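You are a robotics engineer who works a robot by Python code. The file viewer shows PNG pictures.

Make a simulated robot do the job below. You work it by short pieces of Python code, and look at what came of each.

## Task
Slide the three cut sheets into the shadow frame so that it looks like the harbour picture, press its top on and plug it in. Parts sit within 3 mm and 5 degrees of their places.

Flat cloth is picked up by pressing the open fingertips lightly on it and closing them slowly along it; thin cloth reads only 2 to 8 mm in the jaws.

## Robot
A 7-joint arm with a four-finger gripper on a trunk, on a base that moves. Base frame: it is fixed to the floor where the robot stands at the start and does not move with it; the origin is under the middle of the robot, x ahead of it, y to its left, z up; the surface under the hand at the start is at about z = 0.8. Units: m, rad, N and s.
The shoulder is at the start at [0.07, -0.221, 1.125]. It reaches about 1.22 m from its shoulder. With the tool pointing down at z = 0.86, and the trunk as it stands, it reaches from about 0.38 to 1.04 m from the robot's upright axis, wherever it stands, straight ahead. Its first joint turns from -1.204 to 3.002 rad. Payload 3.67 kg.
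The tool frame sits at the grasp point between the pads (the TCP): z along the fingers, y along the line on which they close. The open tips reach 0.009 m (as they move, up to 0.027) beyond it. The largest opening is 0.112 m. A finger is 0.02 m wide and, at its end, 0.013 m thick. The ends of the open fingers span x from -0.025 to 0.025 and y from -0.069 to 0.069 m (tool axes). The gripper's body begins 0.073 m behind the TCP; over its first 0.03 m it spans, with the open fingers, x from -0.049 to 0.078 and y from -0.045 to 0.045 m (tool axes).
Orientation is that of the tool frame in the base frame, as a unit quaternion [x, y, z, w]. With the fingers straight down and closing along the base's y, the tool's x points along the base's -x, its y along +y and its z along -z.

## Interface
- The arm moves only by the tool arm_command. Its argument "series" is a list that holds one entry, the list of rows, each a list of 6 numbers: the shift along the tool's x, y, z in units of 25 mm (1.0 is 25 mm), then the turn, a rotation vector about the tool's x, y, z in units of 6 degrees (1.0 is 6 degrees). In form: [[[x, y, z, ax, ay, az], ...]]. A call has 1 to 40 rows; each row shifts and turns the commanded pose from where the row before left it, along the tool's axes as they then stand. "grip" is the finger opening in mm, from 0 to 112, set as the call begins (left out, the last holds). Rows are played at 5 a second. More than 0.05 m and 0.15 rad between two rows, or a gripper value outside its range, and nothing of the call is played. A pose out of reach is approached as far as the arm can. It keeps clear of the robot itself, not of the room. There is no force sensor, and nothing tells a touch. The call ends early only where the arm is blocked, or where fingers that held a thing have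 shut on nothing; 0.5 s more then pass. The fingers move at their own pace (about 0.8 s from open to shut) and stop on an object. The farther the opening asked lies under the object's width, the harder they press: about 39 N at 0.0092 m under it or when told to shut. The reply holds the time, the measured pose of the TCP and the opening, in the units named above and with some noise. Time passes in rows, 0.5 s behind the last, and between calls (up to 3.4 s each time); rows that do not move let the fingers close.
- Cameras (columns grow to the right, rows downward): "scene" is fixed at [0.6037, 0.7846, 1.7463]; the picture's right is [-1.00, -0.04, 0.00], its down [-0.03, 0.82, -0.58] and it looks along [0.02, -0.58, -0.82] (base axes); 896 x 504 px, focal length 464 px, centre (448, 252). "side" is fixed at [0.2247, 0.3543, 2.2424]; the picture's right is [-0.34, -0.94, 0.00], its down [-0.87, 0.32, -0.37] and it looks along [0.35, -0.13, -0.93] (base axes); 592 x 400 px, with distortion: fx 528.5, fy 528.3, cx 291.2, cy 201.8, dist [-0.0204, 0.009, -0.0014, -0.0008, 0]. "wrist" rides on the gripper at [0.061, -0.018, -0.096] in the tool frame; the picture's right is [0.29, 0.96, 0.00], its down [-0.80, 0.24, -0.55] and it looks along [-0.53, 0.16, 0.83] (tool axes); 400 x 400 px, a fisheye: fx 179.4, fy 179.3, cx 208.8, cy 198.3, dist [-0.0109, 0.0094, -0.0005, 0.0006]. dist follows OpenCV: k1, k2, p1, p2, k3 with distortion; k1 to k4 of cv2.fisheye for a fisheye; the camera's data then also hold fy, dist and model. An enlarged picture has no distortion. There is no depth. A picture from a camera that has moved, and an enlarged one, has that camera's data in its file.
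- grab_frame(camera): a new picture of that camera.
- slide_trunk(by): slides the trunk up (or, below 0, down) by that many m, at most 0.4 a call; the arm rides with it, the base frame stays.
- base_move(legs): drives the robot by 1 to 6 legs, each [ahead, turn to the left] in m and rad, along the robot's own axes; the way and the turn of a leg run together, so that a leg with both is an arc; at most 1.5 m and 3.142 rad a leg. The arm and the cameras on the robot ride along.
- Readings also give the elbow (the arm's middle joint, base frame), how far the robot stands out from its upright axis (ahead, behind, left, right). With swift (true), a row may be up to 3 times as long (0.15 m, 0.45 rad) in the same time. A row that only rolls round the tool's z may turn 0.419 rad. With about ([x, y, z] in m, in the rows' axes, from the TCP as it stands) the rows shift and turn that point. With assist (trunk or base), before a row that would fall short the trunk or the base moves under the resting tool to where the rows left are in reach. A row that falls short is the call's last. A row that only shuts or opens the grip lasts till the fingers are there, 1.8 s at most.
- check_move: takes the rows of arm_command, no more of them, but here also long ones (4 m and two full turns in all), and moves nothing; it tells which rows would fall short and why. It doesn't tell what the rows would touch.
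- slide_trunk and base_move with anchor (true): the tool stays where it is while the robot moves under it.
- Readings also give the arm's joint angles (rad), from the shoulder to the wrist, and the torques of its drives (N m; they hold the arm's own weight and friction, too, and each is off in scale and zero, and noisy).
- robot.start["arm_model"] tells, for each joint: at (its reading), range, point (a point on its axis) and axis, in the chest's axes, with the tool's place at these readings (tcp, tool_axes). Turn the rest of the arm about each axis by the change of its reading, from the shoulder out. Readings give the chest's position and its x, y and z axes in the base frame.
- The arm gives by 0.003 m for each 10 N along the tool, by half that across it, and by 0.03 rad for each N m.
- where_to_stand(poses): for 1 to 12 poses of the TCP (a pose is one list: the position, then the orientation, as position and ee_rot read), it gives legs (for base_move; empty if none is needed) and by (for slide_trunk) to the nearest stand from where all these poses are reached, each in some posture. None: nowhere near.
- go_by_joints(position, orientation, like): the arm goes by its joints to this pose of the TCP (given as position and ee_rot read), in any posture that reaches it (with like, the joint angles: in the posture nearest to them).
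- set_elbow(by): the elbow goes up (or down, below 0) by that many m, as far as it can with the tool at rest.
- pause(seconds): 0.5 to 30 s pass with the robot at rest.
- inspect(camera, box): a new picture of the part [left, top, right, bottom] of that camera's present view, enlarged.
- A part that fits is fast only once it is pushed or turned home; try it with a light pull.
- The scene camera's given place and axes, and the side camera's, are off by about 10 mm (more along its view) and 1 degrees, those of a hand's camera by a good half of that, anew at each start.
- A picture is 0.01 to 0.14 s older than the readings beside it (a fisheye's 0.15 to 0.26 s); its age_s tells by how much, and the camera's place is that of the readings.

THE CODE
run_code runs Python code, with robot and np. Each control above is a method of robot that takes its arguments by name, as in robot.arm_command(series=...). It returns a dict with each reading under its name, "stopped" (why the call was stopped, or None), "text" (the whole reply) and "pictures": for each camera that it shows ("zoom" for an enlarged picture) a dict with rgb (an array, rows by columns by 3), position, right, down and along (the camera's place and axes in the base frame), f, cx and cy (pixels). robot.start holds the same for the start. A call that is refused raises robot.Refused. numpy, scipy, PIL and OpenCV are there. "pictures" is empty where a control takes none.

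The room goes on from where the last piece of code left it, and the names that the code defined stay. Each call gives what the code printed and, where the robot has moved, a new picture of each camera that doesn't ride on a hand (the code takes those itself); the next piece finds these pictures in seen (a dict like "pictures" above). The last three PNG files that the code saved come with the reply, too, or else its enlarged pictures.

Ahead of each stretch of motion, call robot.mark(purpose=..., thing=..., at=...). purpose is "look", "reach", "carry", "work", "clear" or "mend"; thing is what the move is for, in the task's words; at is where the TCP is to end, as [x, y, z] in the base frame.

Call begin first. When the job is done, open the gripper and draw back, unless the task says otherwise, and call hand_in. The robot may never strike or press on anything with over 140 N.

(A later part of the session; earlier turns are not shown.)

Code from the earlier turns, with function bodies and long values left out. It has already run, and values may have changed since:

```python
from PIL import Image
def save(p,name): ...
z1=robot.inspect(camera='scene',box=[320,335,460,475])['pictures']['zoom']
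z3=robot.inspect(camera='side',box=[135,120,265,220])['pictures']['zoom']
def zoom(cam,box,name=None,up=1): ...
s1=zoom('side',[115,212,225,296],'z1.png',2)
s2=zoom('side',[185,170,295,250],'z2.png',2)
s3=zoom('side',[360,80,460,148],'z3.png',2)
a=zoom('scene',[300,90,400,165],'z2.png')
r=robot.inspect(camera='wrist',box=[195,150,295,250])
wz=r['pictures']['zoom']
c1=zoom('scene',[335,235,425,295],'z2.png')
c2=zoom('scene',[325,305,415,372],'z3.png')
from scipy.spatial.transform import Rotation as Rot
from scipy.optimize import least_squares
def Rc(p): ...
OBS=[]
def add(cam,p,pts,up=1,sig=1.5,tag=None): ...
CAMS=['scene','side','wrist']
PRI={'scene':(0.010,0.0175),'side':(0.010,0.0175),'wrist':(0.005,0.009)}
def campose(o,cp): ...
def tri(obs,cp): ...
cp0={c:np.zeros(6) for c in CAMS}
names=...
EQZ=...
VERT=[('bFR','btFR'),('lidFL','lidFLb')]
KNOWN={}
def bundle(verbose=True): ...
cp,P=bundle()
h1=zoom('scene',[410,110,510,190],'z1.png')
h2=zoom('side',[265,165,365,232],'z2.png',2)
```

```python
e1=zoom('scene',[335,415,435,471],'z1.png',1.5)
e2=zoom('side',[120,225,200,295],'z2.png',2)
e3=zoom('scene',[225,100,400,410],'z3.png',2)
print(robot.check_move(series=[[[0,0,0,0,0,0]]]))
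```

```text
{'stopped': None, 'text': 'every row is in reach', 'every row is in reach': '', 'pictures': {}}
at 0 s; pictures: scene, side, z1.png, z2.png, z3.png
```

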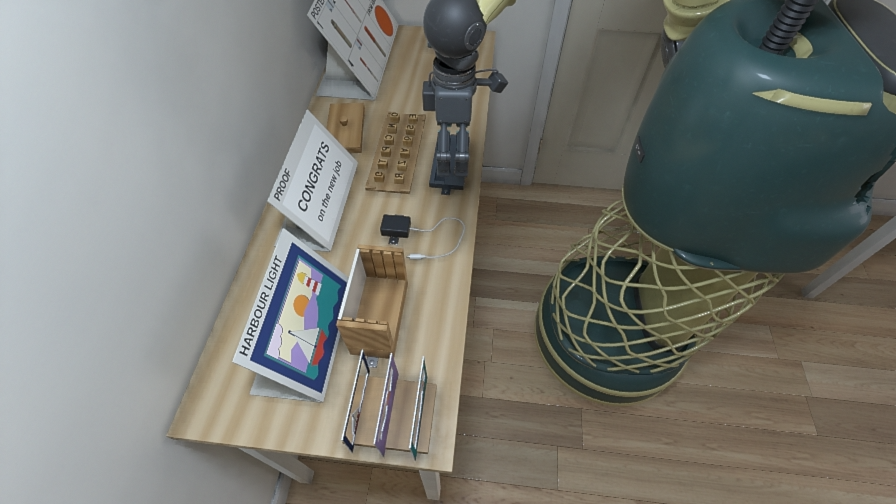

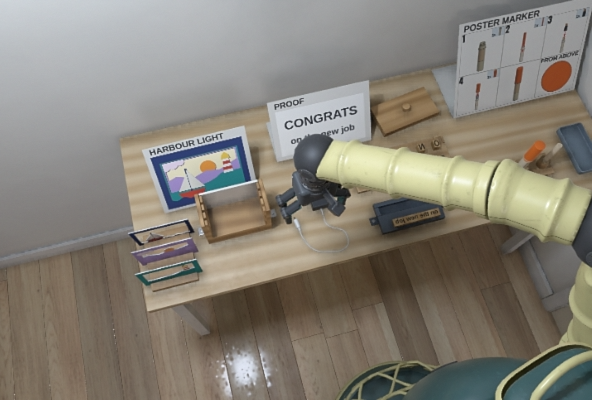

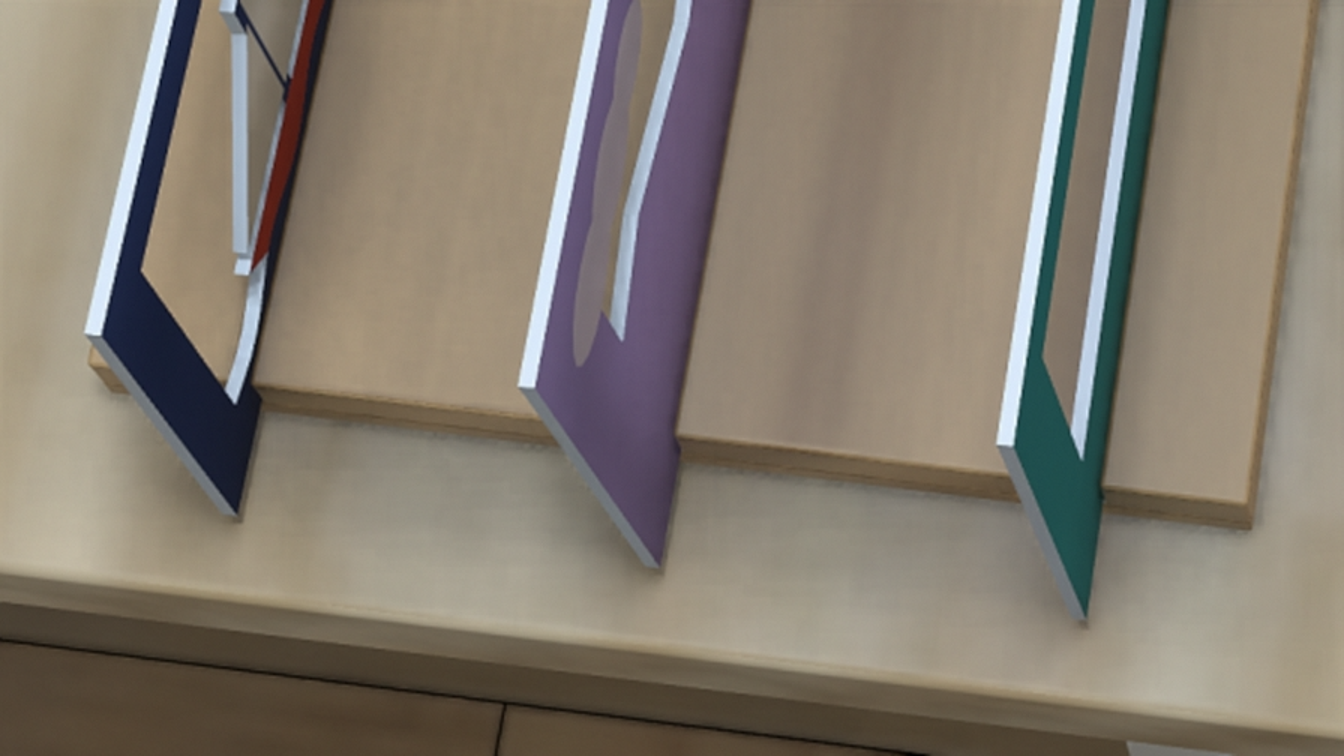

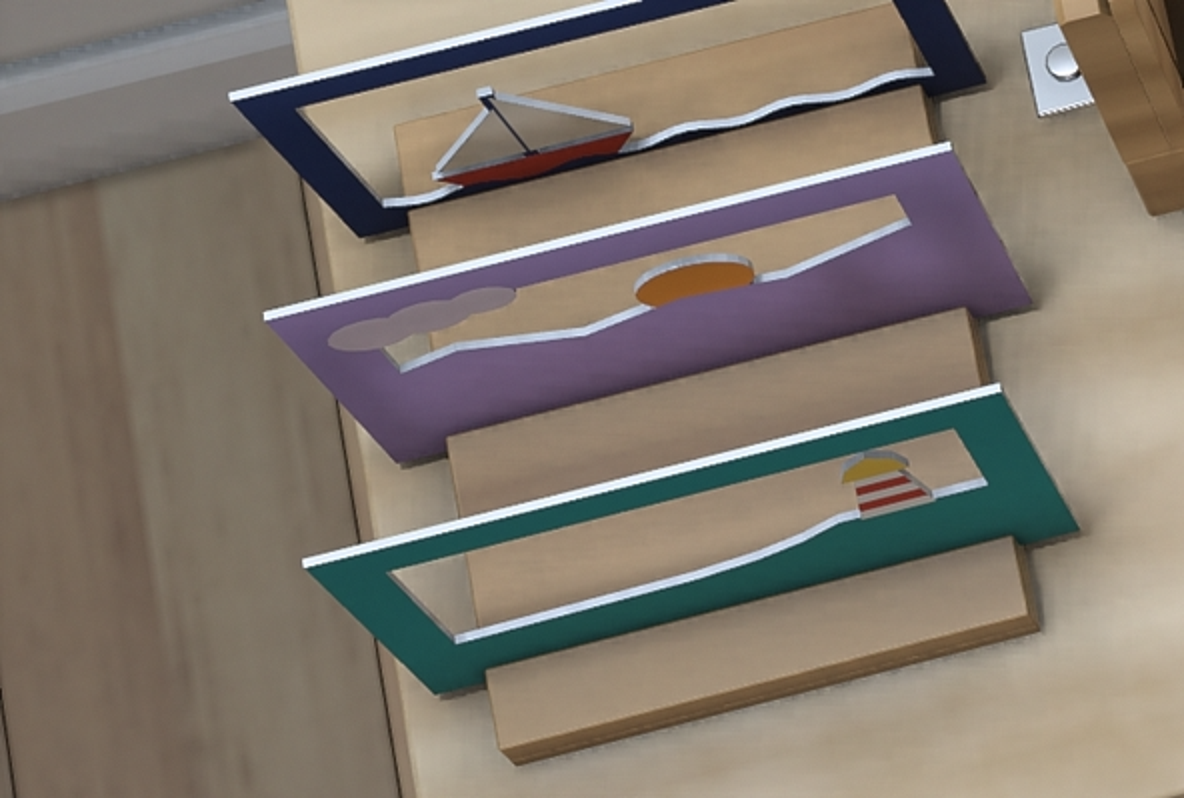

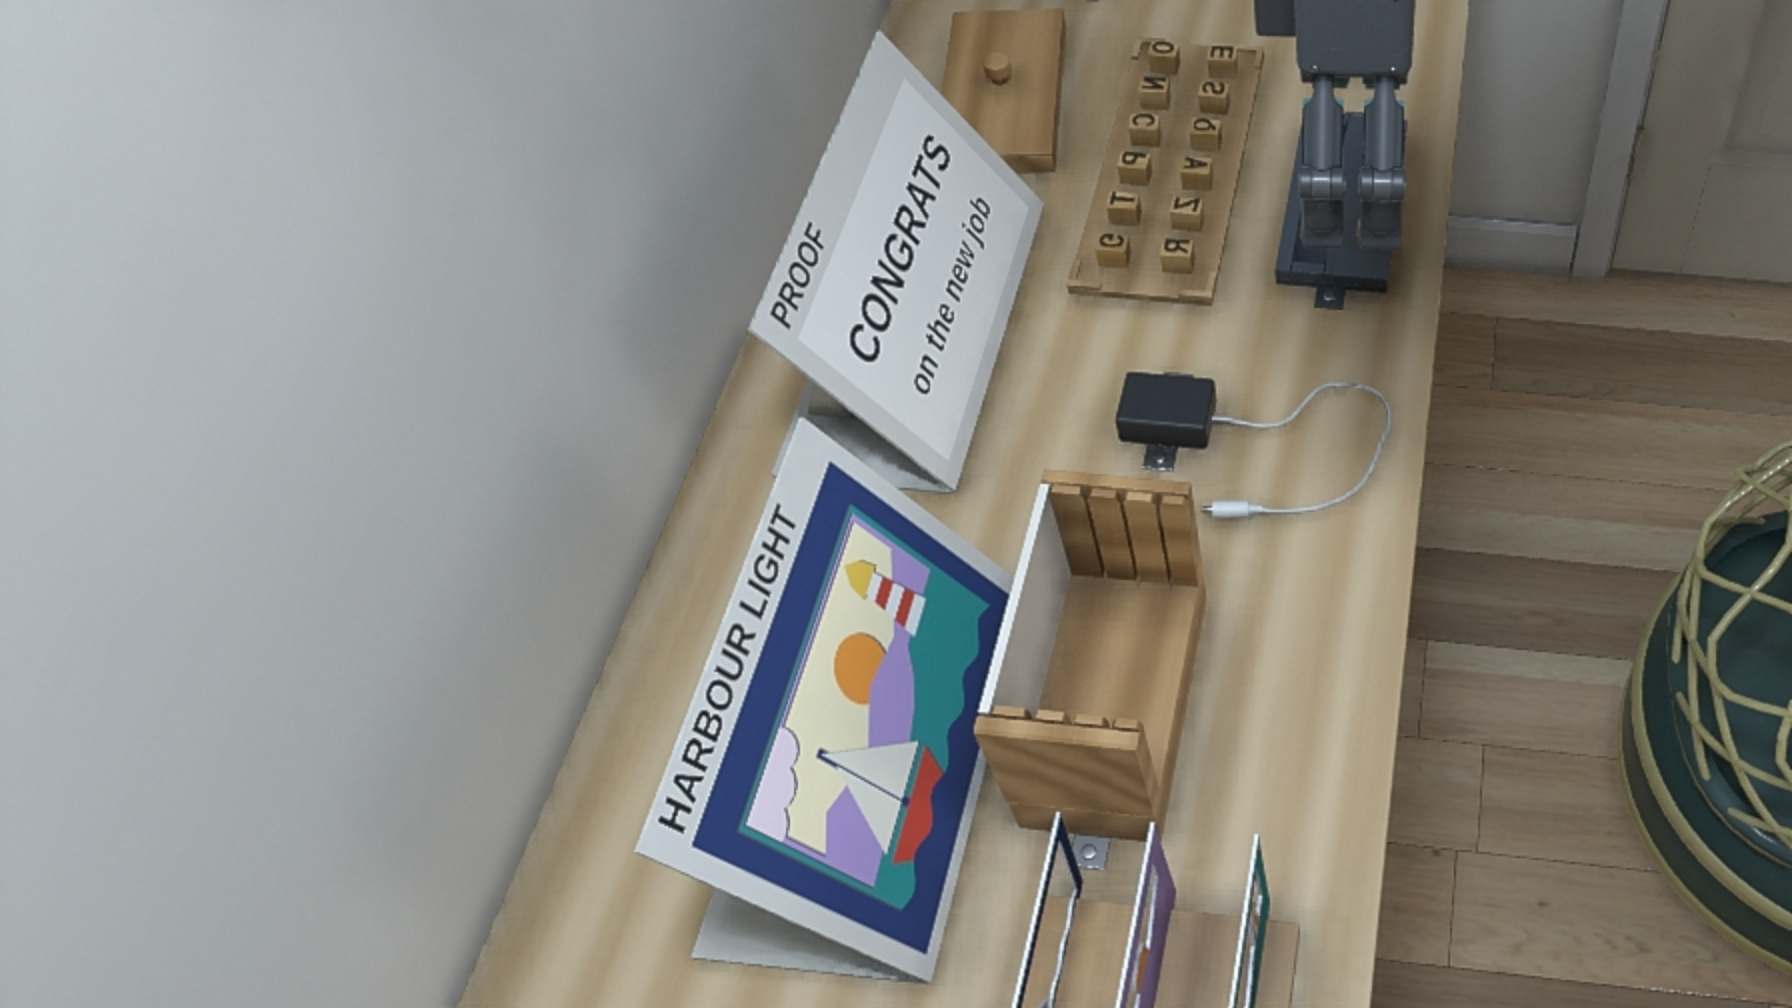

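```python
OBS[:]=[o for o in OBS if o['name'] not in ('nBL','pBL','tBL','rkFL','rkFR')]
add('scene',e1,dict(nL=(93,335),nBL=(238,517),pL=(527,387),pBL=(660,569),tL=(1006,445),tBL=(1087,620),rkFL=(1249,503),rkFLb=(1252,528)),1.5,1.0)
add('side',e2,dict(nL=(230,98),nBL=(361,238),pL=(265,318),pBL=(398,463),tL=(304,564),tBL=(438,694),rkFL=(500,750),rkFLb=(517,766)),2,0.8)
add('scene',e3,dict(hTL=(637,851),hTR=(802,418),hBL=(931,981),prTR=(880,32),prBR=(1043,205)),2,1.2)
add('side',z3,dict(hTL=(64,119),hTR=(472,23),hBL=(156,372)),1,1.5)
add('side',s3,dict(prTR=(106,3),prBR=(134,703)),2,2)
add('scene',h1,dict(T_scA=(329,71),T_scB=(484,73),T_tipP=(401,419)),1,1.5,tag='w0')
add('side',h2,dict(T_scA=(322,245),T_scB=(398,437),T_scC=(323,144),T_scD=(402,341)),2,1,tag='w0')
POSES={'w0':(np.array([0.6136,0.1665,1.1679]),Rot.from_quat([0,1,0,0]).as_matrix())}
EQZ[0].append('rkFLb')
KNOWN={'T_tipP':(np.array([0,0.068,0.008]),np.array([0.0003,0.0015,0.0015])),
 'T_scA':(np.array([-0.02,0.045,-0.085]),0.02),'T_scB':(np.array([0.02,0.045,-0.085]),0.02),'T_scC':(np.array([-0.02,0.045,-0.13]),0.02),'T_scD':(np.array([0.02,0.045,-0.13]),0.02)}
SYM=[('T_scA','T_scB',[-1,1,1]),('T_scC','T_scD',[-1,1,1])]
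VERT.append(('T_scA','T_scC'))
EXTRA=[]
def bundle(verbose=True,only=None):
    names=sorted({o['name'] for o in OBS if o['name'] in KNOWN or any(q['name']==o['name'] and (not np.allclose(q['pos'],o['pos'],atol=0.005)) for q in OBS)})
    obs=[o for o in OBS if o['name'] in names]
    tags=list(POSES)
    x0=np.concatenate([np.zeros(18+6*len(tags))]+[KNOWN[n][0] if n in KNOWN else tri([o for o in obs if o['name']==n],cp) for n in names])
    k0=18+6*len(tags)
    def un(x): return {c:x[6*i:6*i+6] for i,c in enumerate(CAMS)},{t:x[18+6*i:24+6*i] for i,t in enumerate(tags)},{n:x[k0+3*i:k0+3+3*i] for i,n in enumerate(names)}
    def f(x):
        cp,dp,P=un(x);r=[]
        cR={c:Rot.from_rotvec(cp[c][3:]).as_matrix() for c in CAMS}
        dR={t:Rot.from_rotvec(dp[t][3:]).as_matrix() for t in tags}
        for o in obs:
            c=o['pos']+o['R']@cp[o['cam']][:3];R=o['R']@cR[o['cam']];X=P[o['name']];t=o['tag']
            if o['cam']=='wrist':
                c=POSES[t][0]+dp[t][:3]+dR[t]@(c-POSES[t][0]);R=dR[t]@R
            if o['name'].startswith('T_'): X=POSES[t][0]+dp[t][:3]+dR[t]@POSES[t][1]@X
            q=R.T@(X-c);r+=list((q[:2]/q[2]-o['xy'])/o['sig'])
        for c in CAMS: r+=list(cp[c][:3]/PRI[c][0])+list(cp[c][3:]/PRI[c][1])
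        for t in tags: r+=list(dp[t][:3]/0.0005)+list(dp[t][3:]/0.001)
        for g in EQZ:
            z=np.array([P[n][2] for n in g if n in P]); 
            if len(z): r+=list((z-z.mean())/0.0003)
        for a_,b_ in VERT:
            if a_ in P and b_ in P: r+=list((P[a_]-P[b_])[:2]/0.0003)
        for a_,b_,s in SYM:
            if a_ in P and b_ in P: r+=list((P[a_]-P[b_]*np.array(s))/0.0001)
        for n,(v,s) in KNOWN.items():
            if n in P: r+=list((P[n]-v)/s)
        for e in EXTRA: r+=list(e(P))
        return np.array(r)
    s=least_squares(f,x0,x_scale=0.001,max_nfev=15)
    s=least_squares(f,s.x,loss='soft_l1',f_scale=1.5,x_scale=0.001,max_nfev=25)
    cp_,dp,P=un(s.x);r=f(s.x)
    sd=np.sqrt(np.diag(np.linalg.inv(s.jac.T@s.jac)));scp,sdp,sP=un(sd)
    if verbose:
        for c in CAMS: print(c,cp_[c],scp[c])
        for t in tags: print(t,dp[t])
        for n in names:
            if only is None or only(n): print(n,P[n],sP[n])
        for i,o in enumerate(obs):
            if np.abs(r[2*i:2*i+2]).max()>2.2: print('res',o['cam'],o['tag'],o['name'],r[2*i:2*i+2])
    return cp_,dp,P
cp,dp,P=bundle()
f1=zoom('wrist',[80,120,150,215],'z1.png',2.5)
f2=zoom('wrist',[260,170,345,280],'z2.png',2.5)
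f3=zoom('wrist',[140,125,215,185],'z3.png',2.5)
```

```text
scene [-0.0026 -0.0007  0.0057 -0.0237  0.0082  0.0106] [0.0041 0.0027 0.0062 0.0027 0.005  0.0047]
side [-0.0033  0.0041 -0.0034  0.0082 -0.0016 -0.0008] [0.0055 0.0039 0.0086 0.0035 0.0042 0.0052]
wrist [-0.0025  0.004   0.0007 -0.0003  0.0031  0.0025] [0.0037 0.0034 0.0028 0.0052 0.0058 0.0055]
w0 [ 0.     -0.      0.      0.0001  0.0001  0.0001]
T_scA [-0.0191  0.0436 -0.0892] [0.0002 0.0036 0.0035]
T_scB [ 0.0191  0.0436 -0.0892] [0.0002 0.0036 0.0035]
T_scC [-0.019   0.0435 -0.1309] [0.0003 0.0036 0.0035]
T_scD [ 0.019   0.0435 -0.1309] [0.0003 0.0036 0.0035]
T_tipP [0.     0.0681 0.0081] [0.0003 0.0015 0.0015]
bFL [0.7292 0.4257 0.8057] [0.0023 0.0037 0.0065]
bFR [0.7135 0.2427 0.8057] [0.002  0.004  0.0064]
btFR [0.7134 0.2428 0.85  ] [0.002 0.004 0.006]
hBL [0.8606 0.5205 0.8122] [0.0037 0.004  0.0077]
hTL [0.9719 0.5114 0.9997] [0.0041 0.004  0.006 ]
hTR [0.9503 0.2337 0.9989] [0.0037 0.0044 0.0058]
inFL [0.7286 0.4086 0.85  ] [0.0022 0.0036 0.0061]
inFR [0.7152 0.2603 0.85  ] [0.0019 0.0039 0.006 ]
knob [ 0.9361 -0.2725  0.8495] [0.0049 0.0079 0.0065]
lidBR [ 0.9946 -0.3654  0.8264] [0.0057 0.0088 0.0065]
lidFL [ 0.8783 -0.1816  0.8263] [0.0041 0.007  0.0064]
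lidFLb [ 0.8783 -0.1817  0.8056] [0.0041 0.007  0.0065]
lidFR [ 0.8933 -0.3724  0.8264] [0.005  0.0088 0.0065]
nBL [0.7892 0.6136 0.8098] [0.0031 0.004  0.0067]
nL [0.7875 0.6138 0.9246] [0.0029 0.0039 0.0055]
nR [0.774  0.4551 0.9246] [0.0023 0.0035 0.0055]
pBL [0.7296 0.6187 0.8097] [0.0029 0.004  0.0066]
pL [0.7329 0.6183 0.9246] [0.0027 0.0039 0.0055]
pR [0.7196 0.4596 0.9246] [0.002  0.0035 0.0055]
plLf [0.764  0.4451 0.8076] [0.0025 0.0037 0.0066]
plRb [0.7672 0.216  0.8076] [0.0024 0.0042 0.0066]
plRf [0.7438 0.2181 0.8076] [0.0023 0.0042 0.0066]
prBR [ 0.8828 -0.1389  0.8074] [0.0045 0.007  0.0078]
prTR [ 0.9826 -0.1478  0.9812] [0.0048 0.0069 0.0062]
rkFL [0.6477 0.6103 0.8225] [0.0026 0.0039 0.0064]
rkFLb [0.6478 0.6104 0.8056] [0.0026 0.0039 0.0064]
scrL [0.7746 0.4355 0.8116] [0.0026 0.0037 0.0066]
scrR [0.7563 0.2264 0.8115] [0.0023 0.0042 0.0066]
sock [0.7162 0.2801 0.8328] [0.002  0.0039 0.0062]
tBL [0.67   0.6235 0.8093] [0.0027 0.004  0.0065]
tL [0.6733 0.6233 0.9246] [0.0025 0.0038 0.0055]
tR [0.6601 0.4647 0.9246] [0.0018 0.0034 0.0055]
tip [0.723  0.1719 0.8107] [0.0022 0.0045 0.0066]
topFLin [0.7287 0.4155 0.9506] [0.0019 0.0034 0.0051]
topFRin [0.7146 0.2521 0.9506] [0.0016 0.0037 0.0051]
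wL [0.8196 0.4064 0.9511] [0.0024 0.0036 0.0052]
wR [0.806  0.2467 0.9511] [0.0022 0.0039 0.0052]
at 0 s; pictures: z1.png, z2.png, z3.png
```

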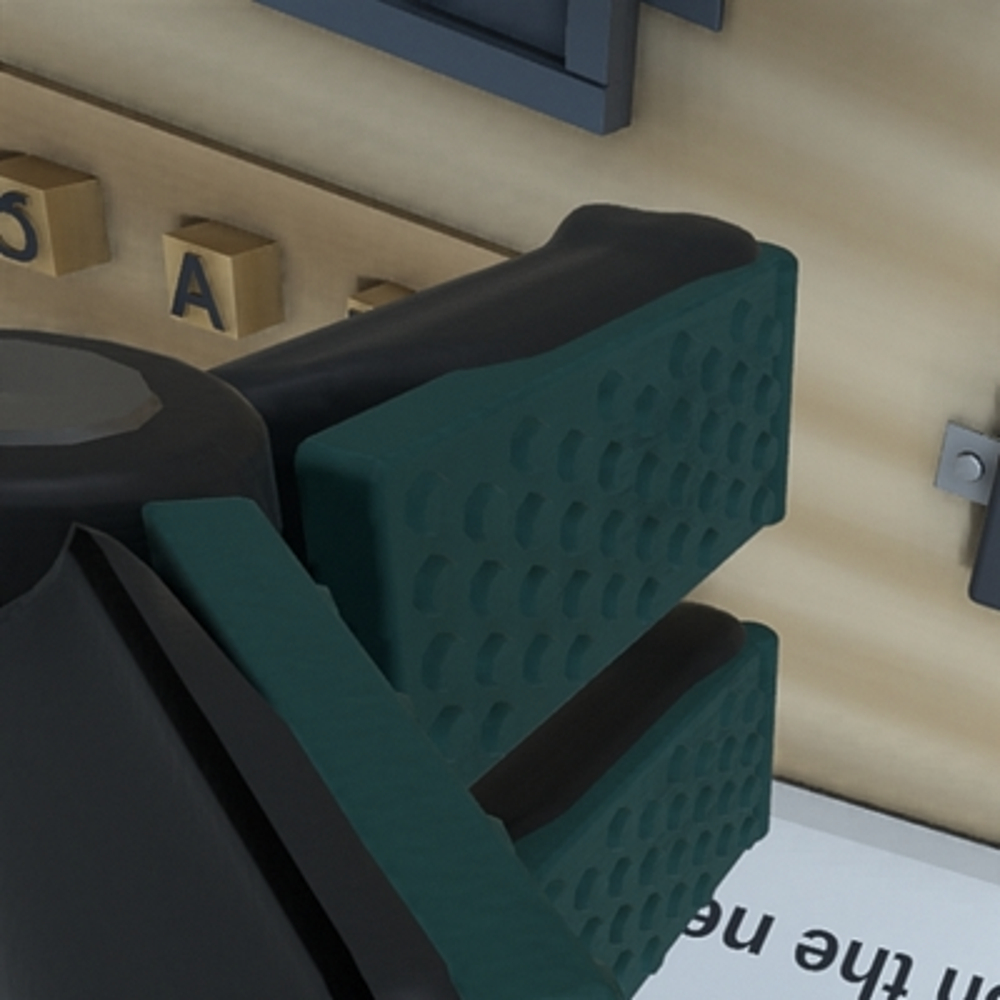

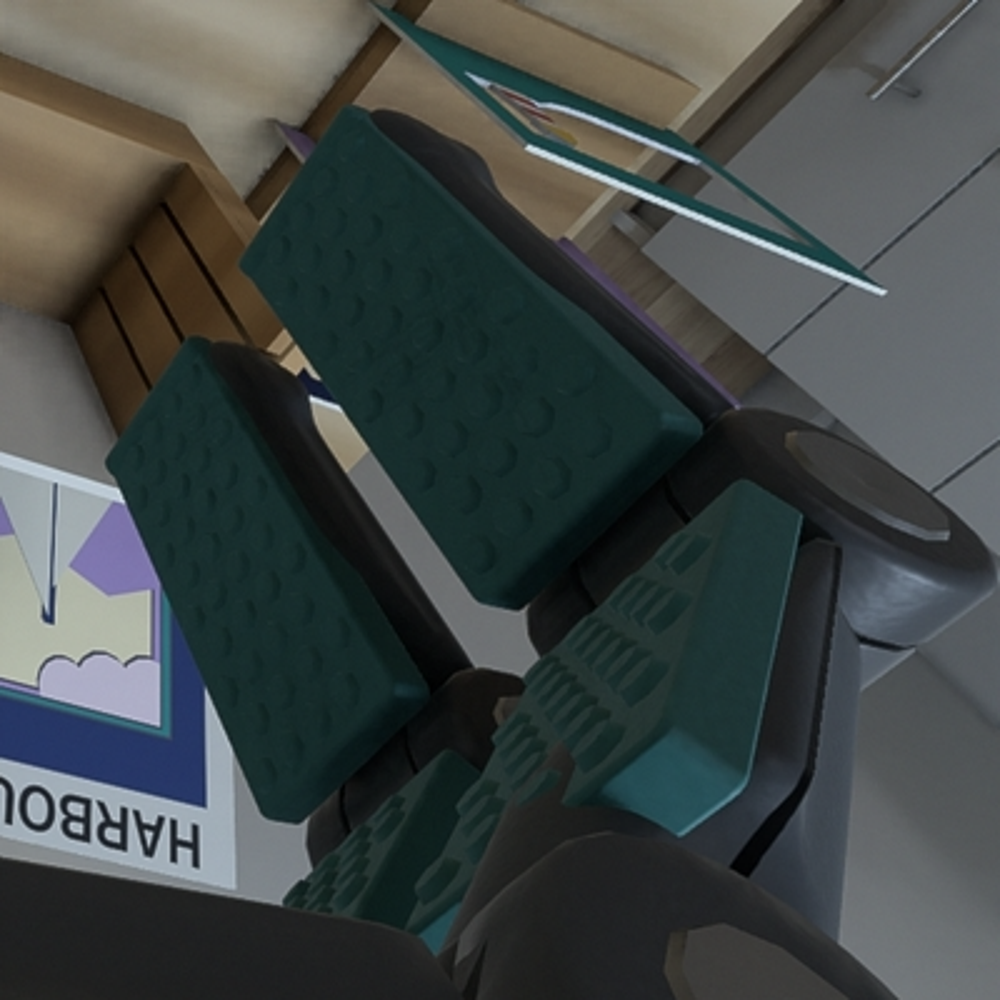

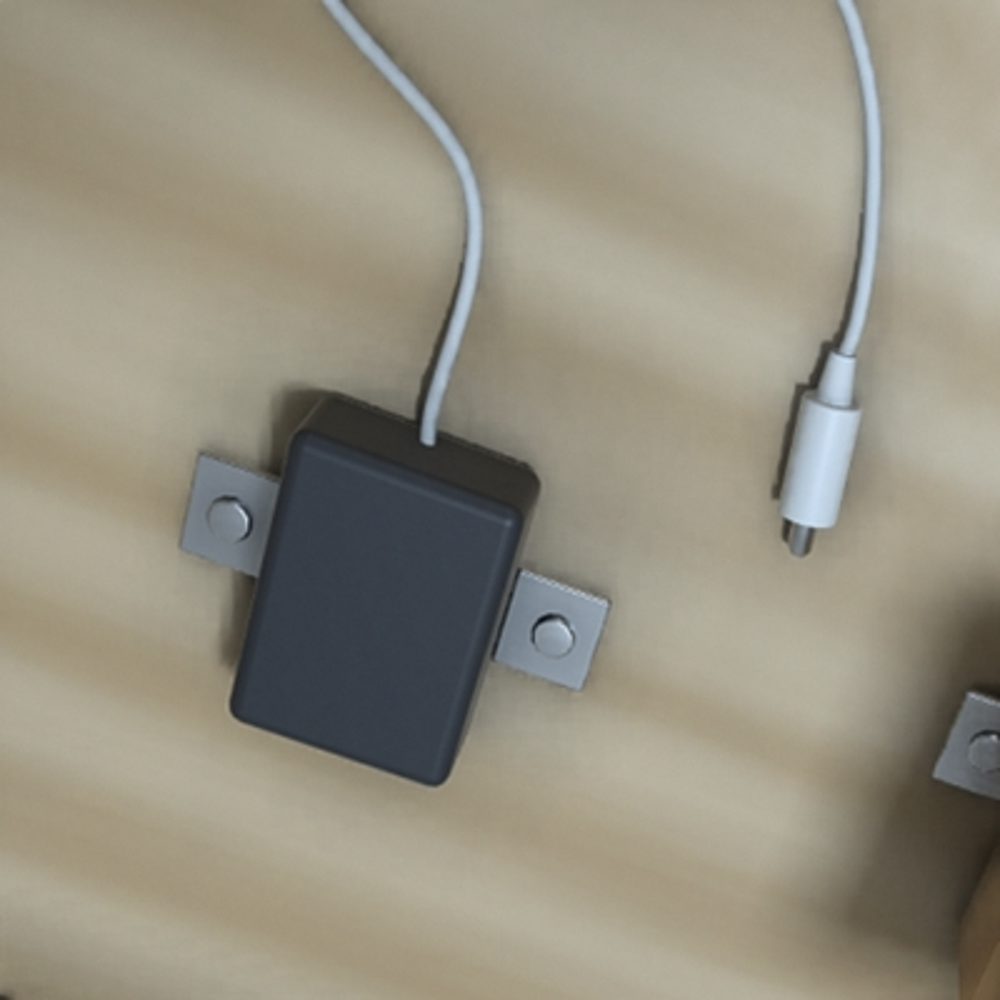

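```python
add('wrist',f1,dict(T_m1=(798,258),T_m2=(784,523),T_m3=(779,632),T_m4=(769,837)),2.5,1.5,tag='w0')
add('wrist',f2,dict(T_p1=(350,105),T_p2=(239,264),T_p3=(190,335),T_p4=(104,461),tR=(527,148),tL=(884,293)),2.5,1.0,tag='w0')
add('wrist',f3,dict(adL=(554,637),adLb=(581,690),adLf=(610,601)),2.5,1.0,tag='w0')
add('scene',c1,dict(adLb=(519,75),adLf=(597,80)),1,1.5)
EQZ[1]+=['adLb','adLf'];EQZ[2].append('adL')
for i,x in enumerate([0.0247,0.0053,-0.0053,-0.0247]):
    KNOWN[f'T_m{i+1}']=(np.array([x,-0.056,0.0087]),np.array([0.0006,0.0015,0.002]))
    KNOWN[f'T_p{i+1}']=(np.array([x,0.056,0.0087]),np.array([0.0006,0.0015,0.002]))
    SYM.append((f'T_m{i+1}',f'T_p{i+1}',[1,-1,1]))
SYM+=[('T_m1','T_m4',[-1,1,1]),('T_m2','T_m3',[-1,1,1])]
EXTRA.append(lambda P:(P['T_m1']-P['T_m2'])[1:]/0.0001)
cp,dp,P=bundle()
def Rdown(yaw):  # yaw = heading of the tool's x in the base frame
    x=np.array([np.cos(yaw),np.sin(yaw),0]);z=np.array([0,0,-1.]);return np.array([x,np.cross(z,x),z]).T
FY=np.radians(-4.85)
RB=Rdown(FY-np.pi/2);RP=Rdown(FY+np.pi)
q=lambda R:list(Rot.from_matrix(R).as_quat())
poses=[[0.78,0.535,0.93]+q(RB),[0.78,0.535,1.1]+q(RB),[0.79,0.33,1.1]+q(RB),[0.79,0.33,0.97]+q(RB),[0.936,-0.272,0.85]+q(RB),[0.936,-0.272,1.08]+q(RB),[0.69,0.17,0.82]+q(RP),[0.67,0.28,0.84]+q(RP)]
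print(robot.where_to_stand(poses=poses)['text'])
```

```text
scene [-0.0039 -0.0012  0.0066 -0.0237  0.0092  0.0139] [0.0025 0.0025 0.0058 0.0024 0.0034 0.0027]
side [-0.0029  0.005  -0.0047  0.009  -0.0001  0.0023] [0.0048 0.0034 0.0078 0.0029 0.0036 0.0025]
wrist [-0.0046  0.0016  0.0017 -0.0025  0.001   0.0029] [0.0005 0.0006 0.001  0.004  0.0037 0.0018]
w0 [ 0.     -0.      0.     -0.      0.0001  0.0001]
T_m1 [ 0.0248 -0.056   0.0087] [0.0002 0.0004 0.0007]
T_m2 [ 0.005  -0.0559  0.0087] [0.0002 0.0004 0.0007]
T_m3 [-0.005  -0.0559  0.0087] [0.0002 0.0004 0.0007]
T_m4 [-0.0248 -0.0559  0.0087] [0.0002 0.0004 0.0007]
T_p1 [0.0248 0.056  0.0087] [0.0002 0.0004 0.0007]
T_p2 [0.005  0.0559 0.0087] [0.0002 0.0004 0.0007]
T_p3 [-0.005   0.0559  0.0087] [0.0002 0.0004 0.0007]
T_p4 [-0.0248  0.0559  0.0087] [0.0002 0.0004 0.0007]
T_scA [-0.0191  0.0414 -0.0876] [0.0002 0.0014 0.0016]
T_scB [ 0.0191  0.0414 -0.0876] [0.0002 0.0014 0.0016]
T_scC [-0.0191  0.0413 -0.1293] [0.0003 0.0015 0.0019]
T_scD [ 0.0191  0.0413 -0.1293] [0.0003 0.0015 0.0019]
T_tipP [-0.     0.068  0.008] [0.0003 0.0013 0.0013]
adL [0.7585 0.1209 0.8082] [0.002  0.0017 0.0037]
adLb [0.7707 0.1294 0.8045] [0.0021 0.0016 0.0037]
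adLf [0.7477 0.131  0.8045] [0.0019 0.0016 0.0037]
bFL [0.7307 0.4235 0.8025] [0.0019 0.0023 0.0036]
bFR [0.7144 0.24   0.8025] [0.0017 0.0014 0.0036]
btFR [0.7143 0.2401 0.8469] [0.0017 0.0014 0.0033]
hBL [0.8627 0.5182 0.8092] [0.0031 0.003  0.0055]
hTL [0.9741 0.5087 0.9976] [0.0035 0.0029 0.004 ]
hTR [0.9515 0.2303 0.9967] [0.0032 0.0019 0.0039]
inFL [0.7299 0.4063 0.847 ] [0.0018 0.0022 0.0033]
inFR [0.7161 0.2576 0.847 ] [0.0016 0.0014 0.0033]
knob [ 0.936  -0.2777  0.8465] [0.0033 0.0038 0.004 ]
lidBR [ 0.9944 -0.3712  0.8233] [0.0038 0.0044 0.0037]
lidFL [ 0.8783 -0.1863  0.8232] [0.0028 0.0031 0.0037]
lidFLb [ 0.8783 -0.1864  0.8025] [0.0028 0.0031 0.0036]
lidFR [ 0.8928 -0.3778  0.8233] [0.0032 0.0044 0.0037]
nBL [0.7914 0.6118 0.8068] [0.0024 0.0035 0.0038]
nL [0.7896 0.6119 0.9221] [0.0021 0.0034 0.0028]
nR [0.7756 0.4529 0.9221] [0.0019 0.0023 0.0028]
pBL [0.7317 0.6171 0.8067] [0.0021 0.0035 0.0038]
pL [0.7349 0.6167 0.9221] [0.0018 0.0034 0.0028]
pR [0.721  0.4577 0.9221] [0.0016 0.0024 0.0028]
plLf [0.7656 0.4429 0.8045] [0.0021 0.0024 0.0037]
plRb [0.7682 0.2131 0.8045] [0.0021 0.0015 0.0037]
plRf [0.7447 0.2152 0.8045] [0.002  0.0015 0.0037]
prBR [ 0.8829 -0.1434  0.8043] [0.0035 0.0035 0.0057]
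prTR [ 0.9828 -0.1526  0.9788] [0.0037 0.0034 0.0043]
rkFL [0.6495 0.6089 0.8195] [0.0018 0.0034 0.0036]
rkFLb [0.6497 0.609  0.8025] [0.0018 0.0034 0.0036]
scrL [0.7763 0.4332 0.8082] [0.0021 0.0024 0.0037]
scrR [0.7574 0.2235 0.8082] [0.002  0.0015 0.0038]
sock [0.7172 0.2775 0.8297] [0.0017 0.0015 0.0034]
tBL [0.6719 0.6221 0.8062] [0.0019 0.0035 0.0037]
tL [0.6751 0.6219 0.9222] [0.0016 0.0034 0.0028]
tR [0.6614 0.463  0.9221] [0.0014 0.0024 0.0027]
tip [0.7237 0.169  0.8077] [0.0019 0.0016 0.0038]
topFLin [0.73   0.4134 0.948 ] [0.0015 0.0021 0.0025]
topFRin [0.7153 0.2495 0.948 ] [0.0014 0.0012 0.0025]
wL [0.8211 0.4039 0.9487] [0.002  0.0021 0.0025]
wR [0.8069 0.2439 0.9487] [0.0018 0.0013 0.0025]
legs: [[0.0, 0.983], [0.2704, 0.0], [0.0, -0.983]]
by: 0.0
at 0 s; pictures: scene, side
```

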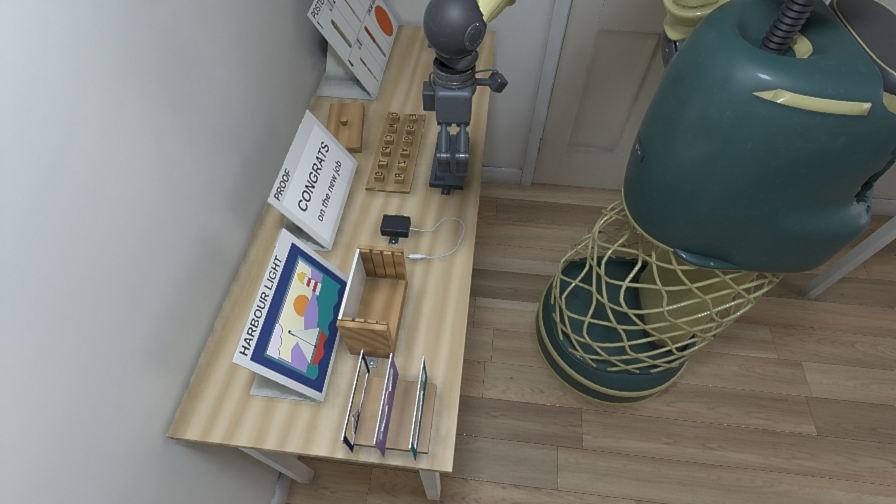

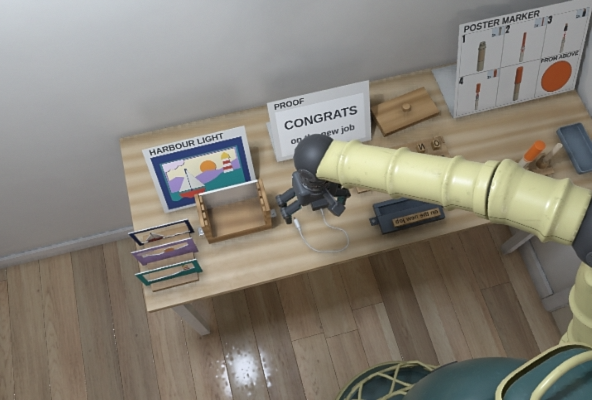

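```python
AM=robot.start['arm_model']
def fk(qj):
    R=np.eye(3);t=np.zeros(3)
    for i in range(7):
        ax=np.array(AM['axis'][i]);ax/=np.linalg.norm(ax);p=np.array(AM['point'][i])
        Ri=Rot.from_rotvec(ax*(qj[i]-AM['at'][i])).as_matrix()
        t=t+R@(p-Ri@p);R=R@Ri
    return R@np.array(AM['tcp'])+t,R@np.array(AM['tool_axes']).T
lo,hi=np.array(AM['range']).T
def ik(p,R,q0):
    def f(qj):
        a_,b_=fk(qj);return np.r_[(a_-p)*100,Rot.from_matrix(b_@R.T).as_rotvec()*30,(qj-q0)*0.03]
    s=least_squares(f,np.clip(q0,lo+1e-3,hi-1e-3),bounds=(lo,hi));return s.x,np.linalg.norm(s.fun[:6])
for L,th in [(0.14,0.4),(0.16,0.5),(0.16,0.6)]:
    b=np.array([L*np.sin(th)/th,L*(1-np.cos(th))/th,0]);Rz=Rot.from_euler('z',th).as_matrix()
    ps=[list(Rz.T@(np.array(p[:3])-b))+q(Rz.T@Rot.from_quat(p[3:]).as_matrix()) for p in poses]
    print(L,th,'hand ends',Rz@np.array([0.6136,0.1661,1.168])+b,robot.where_to_stand(poses=[[float(v) for v in p] for p in ps])['text'])
    for p in ps:
        print('  ',ik(np.array(p[:3])-[0,0,1.125],Rot.from_quat(p[3:]).as_matrix(),np.array(AM['at'])))
def onz(cam,p,uv,z,up=1,tag=None):
    c,R=pose_of(cam,p,tag);d=R@np.array([(uv[0]/up-p['cx'])/p['f'],(uv[1]/up-p['cy'])/p['f'],1]);return c+d*(z-c[2])/d[2]
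def pose_of(cam,p,tag=None):
    R0=Rc(p);c=np.array(p['position'])+R0@cp[cam][:3];R=R0@Rot.from_rotvec(cp[cam][3:]).as_matrix()
    if cam=='wrist' and tag in dp:
        dR=Rot.from_rotvec(dp[tag][3:]).as_matrix();c=POSES[tag][0]+dp[tag][:3]+dR@(c-POSES[tag][0]);R=dR@R
    return c,R
sc=robot.start['pictures']['scene']
print('table edge',onz('scene',sc,(452,470),0.802),onz('scene',sc,(482,170),0.802))
print('base rim',onz('scene',sc,(537,320),0.1))
for uv in [(417,358),(427,359),(502,366),(511,367),(585,374),(595,375),(661,382),(333,351)]: print(onz('scene',c1,uv,0.847))
```

```text
0.14 0.4 hand ends [0.6368 0.4196 1.168 ] legs: [[0.075, 0.0]]
by: 0.0
   (array([ 2.1658, -0.2077,  0.6698,  1.2887, -0.5271, -1.0007, -0.221 ]), np.float64(4.8634242050070216e-05))
   (array([ 2.3203, -0.1714,  0.7428,  1.204 , -0.4497, -1.2284, -0.2747]), np.float64(5.567548288368579e-05))
   (array([ 2.4944,  0.1573,  0.687 ,  1.6816, -0.5741, -1.0798, -0.2744]), np.float64(3.720733917495633e-05))
   (array([ 2.3706,  0.1098,  0.6183,  1.7497, -0.6552, -0.8754, -0.2171]), np.float64(3.7023750633752144e-05))
   (array([ 2.6245,  0.8739, -0.1224,  1.8453, -1.0047, -0.793 , -0.8994]), np.float64(7.886294652141381e-05))
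   (array([ 2.9671,  1.0361,  0.088 ,  1.7888, -1.0714, -1.3648, -0.8494]), np.float64(0.00024030741029013419))
   (array([ 2.4536, -0.153 ,  0.2194,  2.1979, -0.0961, -0.2433,  0.8435]), np.float64(4.936769054790691e-05))
   (array([ 2.4782, -0.2769,  0.3479,  2.0594, -0.0201, -0.3719,  0.9442]), np.float64(3.9165189965993696e-05))
0.16 0.5 hand ends [0.6123 0.4791 1.168 ] legs: []
by: 0.0
   (array([ 2.2148, -0.0947,  0.6299,  1.4359, -0.5562, -0.9361, -0.157 ]), np.float64(3.926907435084244e-05))
   (array([ 2.3726, -0.0521,  0.7044,  1.3563, -0.4754, -1.1718, -0.2139]), np.float64(4.3742604307259936e-05))
   (array([ 2.5633,  0.2578,  0.6141,  1.7985, -0.5996, -1.0495, -0.2216]), np.float64(3.556077563738775e-05))
   (array([ 2.4326,  0.2048,  0.5424,  1.8671, -0.6865, -0.8312, -0.1611]), np.float64(3.665220259800274e-05))
   (array([ 2.8215,  0.8869, -0.4003,  1.9171, -0.9845, -0.7292, -0.9393]), np.float64(9.322764726678011e-05))
   (array([ 2.9671,  0.4618, -0.5582,  1.8598, -0.3634, -0.9084, -1.4148]), np.float64(0.0001625500138738173))
   (array([ 2.4721, -0.0922,  0.1391,  2.2973, -0.085 , -0.1705,  0.8343]), np.float64(5.572027008338191e-05))
   (array([ 2.4979, -0.2181,  0.2824,  2.1624, -0.0028, -0.3048,  0.9422]), np.float64(4.45481551618376e-05))
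0.16 0.6 hand ends [0.5632 0.5301 1.168 ] legs: []
by: 0.0
   (array([ 2.2458,  0.0152,  0.571 ,  1.5247, -0.5812, -0.8993, -0.1267]), np.float64(3.593986928802003e-05))
   (array([ 2.407 ,  0.0573,  0.6431,  1.4472, -0.4997, -1.1423, -0.1847]), np.float64(3.8888522832899605e-05))
   (array([ 2.6226,  0.3502,  0.5213,  1.8654, -0.6261, -1.0399, -0.1988]), np.float64(3.609136961075534e-05))
   (array([ 2.4841,  0.2984,  0.4499,  1.9347, -0.715 , -0.8109, -0.1383]), np.float64(3.8079097695327305e-05))
   (array([ 2.9658,  0.8819, -0.6337,  1.9312, -0.9328, -0.6863, -1.0131]), np.float64(0.00010761570005900356))
   (array([ 2.9671,  0.3978, -0.773 ,  1.8738, -0.1998, -0.8717, -1.5964]), np.float64(0.00017462734198375778))
   (array([ 2.48  , -0.015 ,  0.0387,  2.3529, -0.0926, -0.1278,  0.816 ]), np.float64(5.9952943104698006e-05))
   (array([ 2.5013, -0.1447,  0.1936,  2.225 , -0.0052, -0.2627,  0.9306]), np.float64(4.810709495803357e-05))
table edge [0.6042 0.6352 0.802 ] [ 0.5361 -0.1277  0.802 ]
base rim [ 0.2822 -0.0142  0.1   ]
[0.7817 0.2516 0.847 ]
[0.779  0.2518 0.847 ]
[0.7588 0.2535 0.847 ]
[0.7564 0.2538 0.847 ]
[0.7365 0.2554 0.847 ]
[0.7338 0.2557 0.847 ]
[0.7161 0.2574 0.847 ]
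[0.8044 0.25   0.847 ]
at 0 s; pictures: scene, side
```

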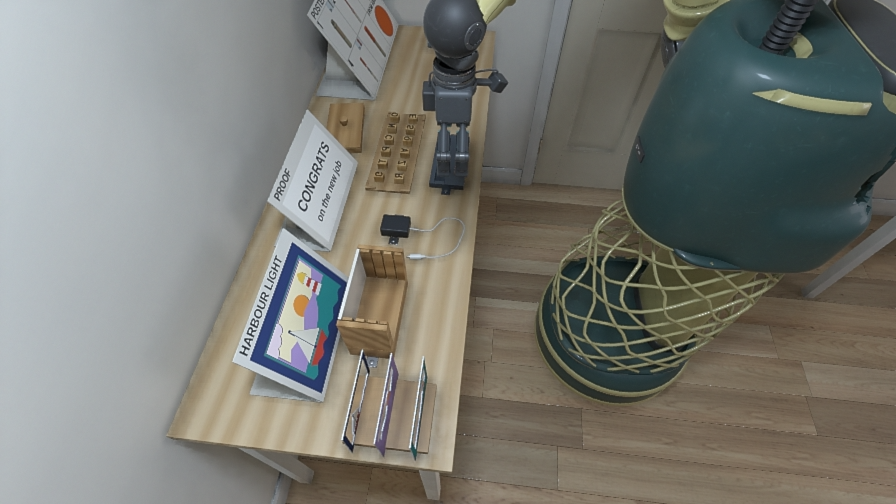

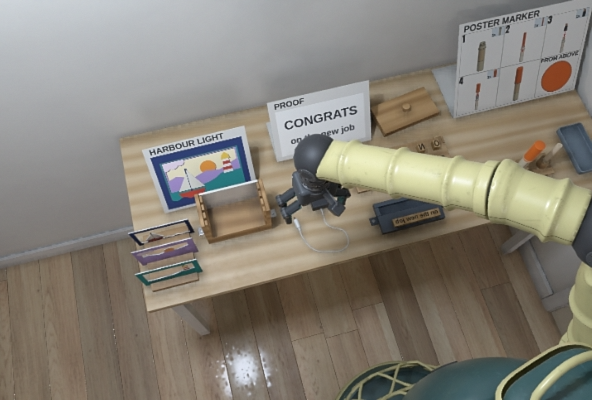

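```python
robot.mark(purpose='reach',thing='purple cut sheet',at=[0.728,0.537,0.937])
r=robot.base_move(legs=[[0.16,0.5]])
print(r['text'])
print({k:{a:b for a,b in v.items() if a!='rgb'} for k,v in r['pictures'].items()})
LAST=r
def proj(cam,p,X,tag=None):
    c,R=pose_of(cam,p,tag);v=(np.atleast_2d(X)-c)@R
    if p.get('model')=='fisheye':
        rr=np.hypot(v[:,0],v[:,1]);th=np.arctan2(rr,v[:,2]);k=p['dist'];td=th*(1+k[0]*th**2+k[1]*th**4+k[2]*th**6+k[3]*th**8)
        xy=v[:,:2]/rr[:,None]*td[:,None]
    else: xy=v[:,:2]/v[:,2:]
    return xy*p['f']+[p['cx'],p['cy']]
def zat(cam,X,mag=6,name=None,up=1):
    full=robot.grab_frame(camera=cam)['pictures'][cam];H,W=full['rgb'].shape[:2]
    u,v=proj(cam,full,X)[0];w,h=W/mag/2,H/mag/2
    u=np.clip(u,w,W-w);v=np.clip(v,h,H-h)
    return zoom(cam,[int(round(u-w)),int(round(v-h)),int(round(u+w)),int(round(v+h))],name,up)
def tp(r): return np.array(r['position']),Rot.from_quat(r['ee_rot']).as_matrix()
POSES['w1']=tp(r)
w=robot.grab_frame(camera='wrist')['pictures']['wrist'];Image.fromarray(w['rgb']).resize((1000,1000),Image.BICUBIC).save('z1.png')
print('cam in tool',POSES['w1'][1].T@(w['position']-POSES['w1'][0]))
g2=zat('scene',POSES['w1'][0]+[0,0.03,0.09],5,'z2.png',1.5)
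g3=zat('side',POSES['w1'][0]+[0,0.02,0.09],6,'z3.png',2)
```

```text
time_s: 2.3
position: [0.6119, 0.4804, 1.1666]
ee_rot: [-0.249, 0.969, 0.0, 0.001]
finger_gap: 0.112
joint angles: [2.763, -0.147, 0.663, 1.693, -0.138, -1.066, 0.735]
joint torques: [28.93, 15.9, 2.63, -14.92, -0.1, 0.04, -0.09]
elbow: [0.4624, 0.0672, 1.5892]
trunk travel left (down, up): [-0.573, 0.267]
robot x, y, heading: [0.1545, 0.0392, 0.506]
stands out: [0.681, 0.28, 0.3, 0.3]
chest position: [0.1535, 0.039, 1.1249]
chest axes: [[0.8762, 0.482, 0.0001], [-0.482, 0.8762, 0.0004], [0.0001, -0.0004, 1.0]]
{}
cam in tool [ 0.0601 -0.0172 -0.096 ]
at 2 s; pictures: scene, side, z1.png, z2.png, z3.png
```

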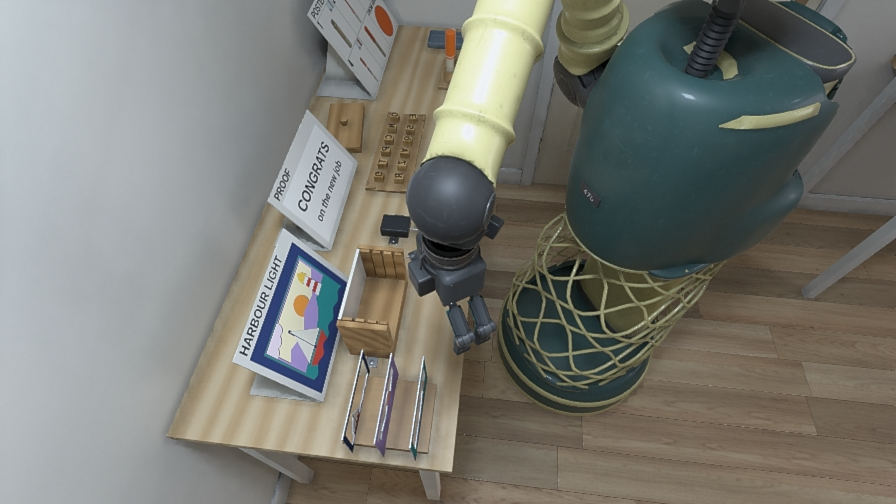

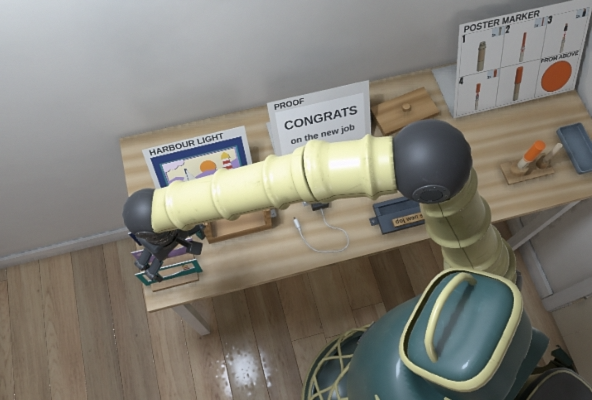

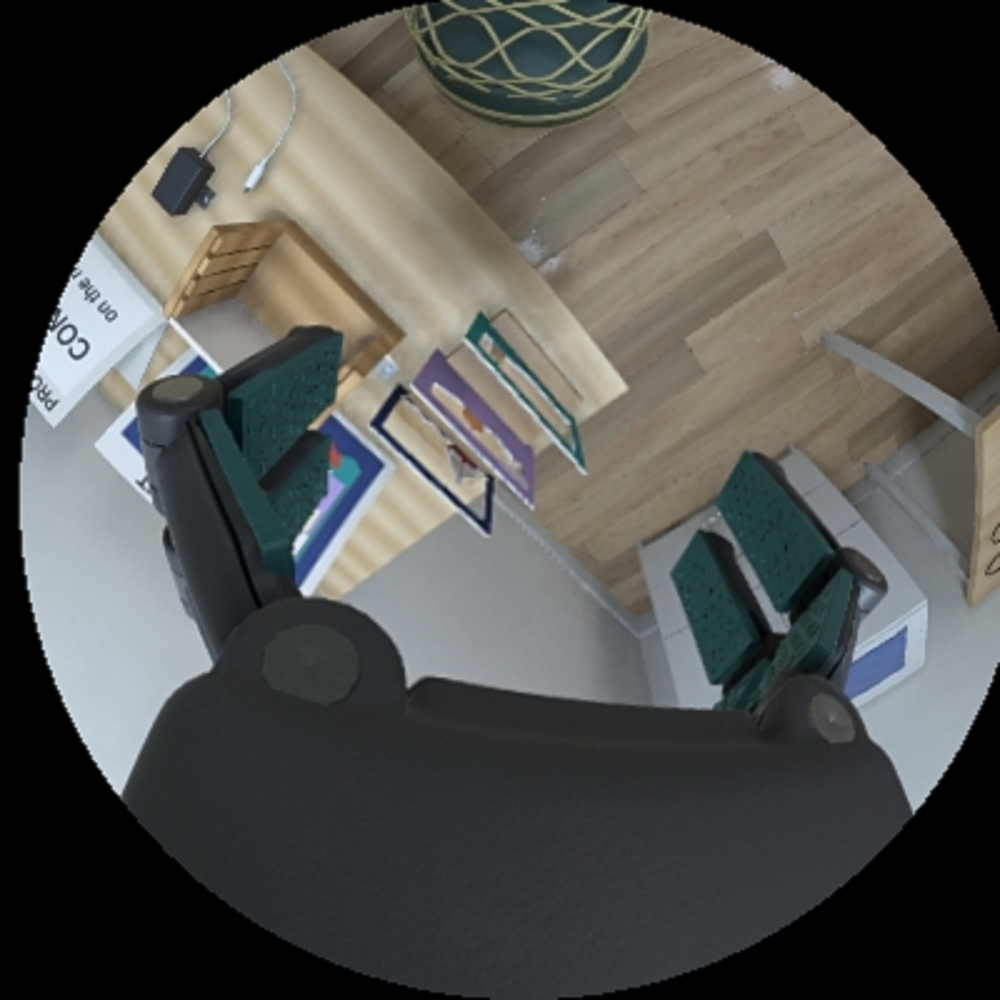

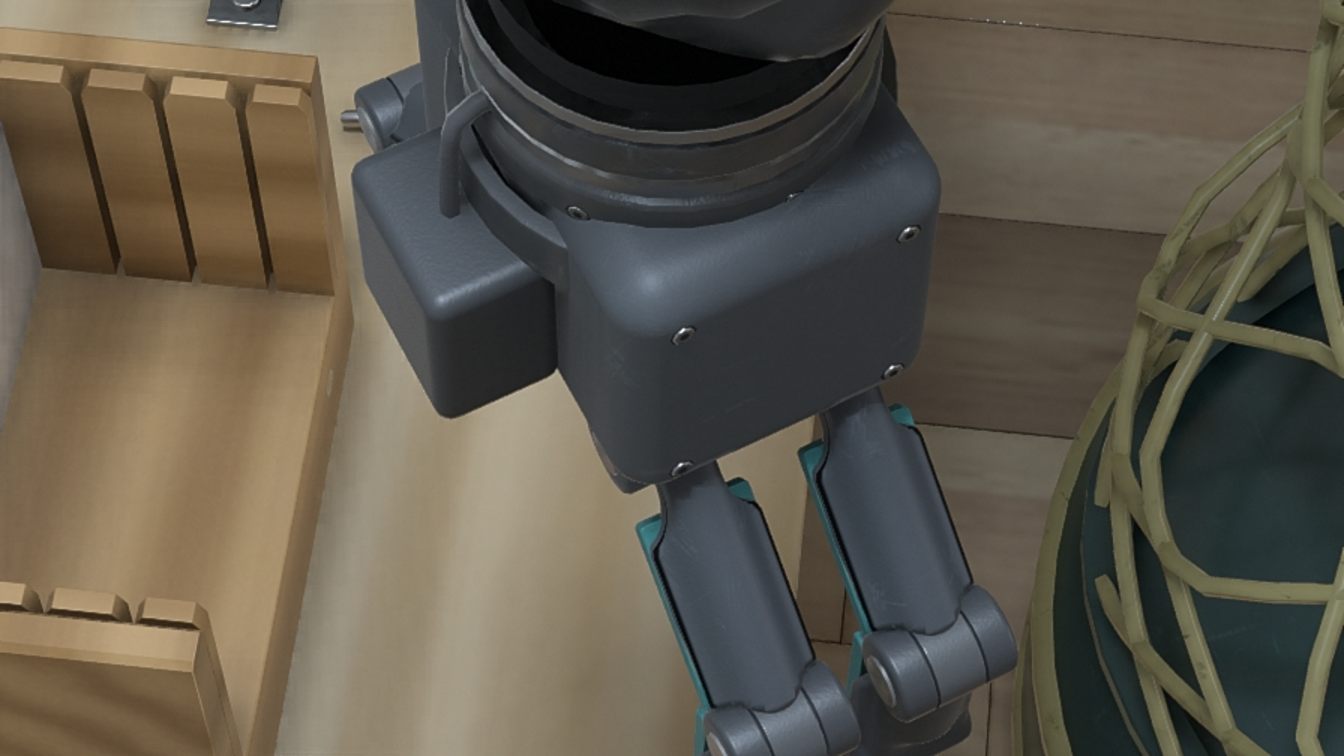

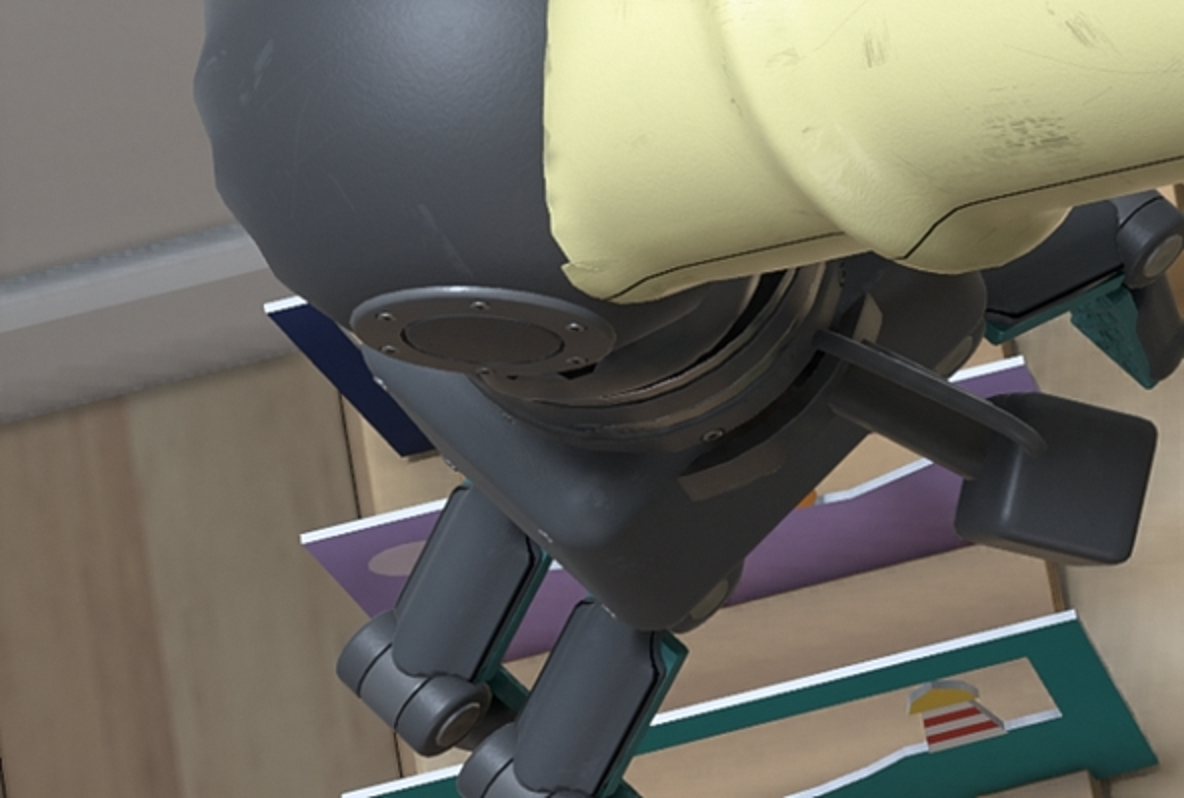

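```python
add('scene',g2,dict(T_scA=(681,469),T_scB=(892,372),T_scC=(683,336),T_scD=(908,234)),1.5,1.5,tag='w1')
add('side',g3,dict(T_scA=(451,465),T_scB=(608,612),T_scC=(380,383),T_scD=(545,537)),2,1.5,tag='w1')
k1=zoom('wrist',[140,118,242,220],'z1.png',3)
k2=zoom('wrist',[58,60,135,137],'z2.png',3)
```

```text
at 2 s; pictures: z1.png, z2.png
```

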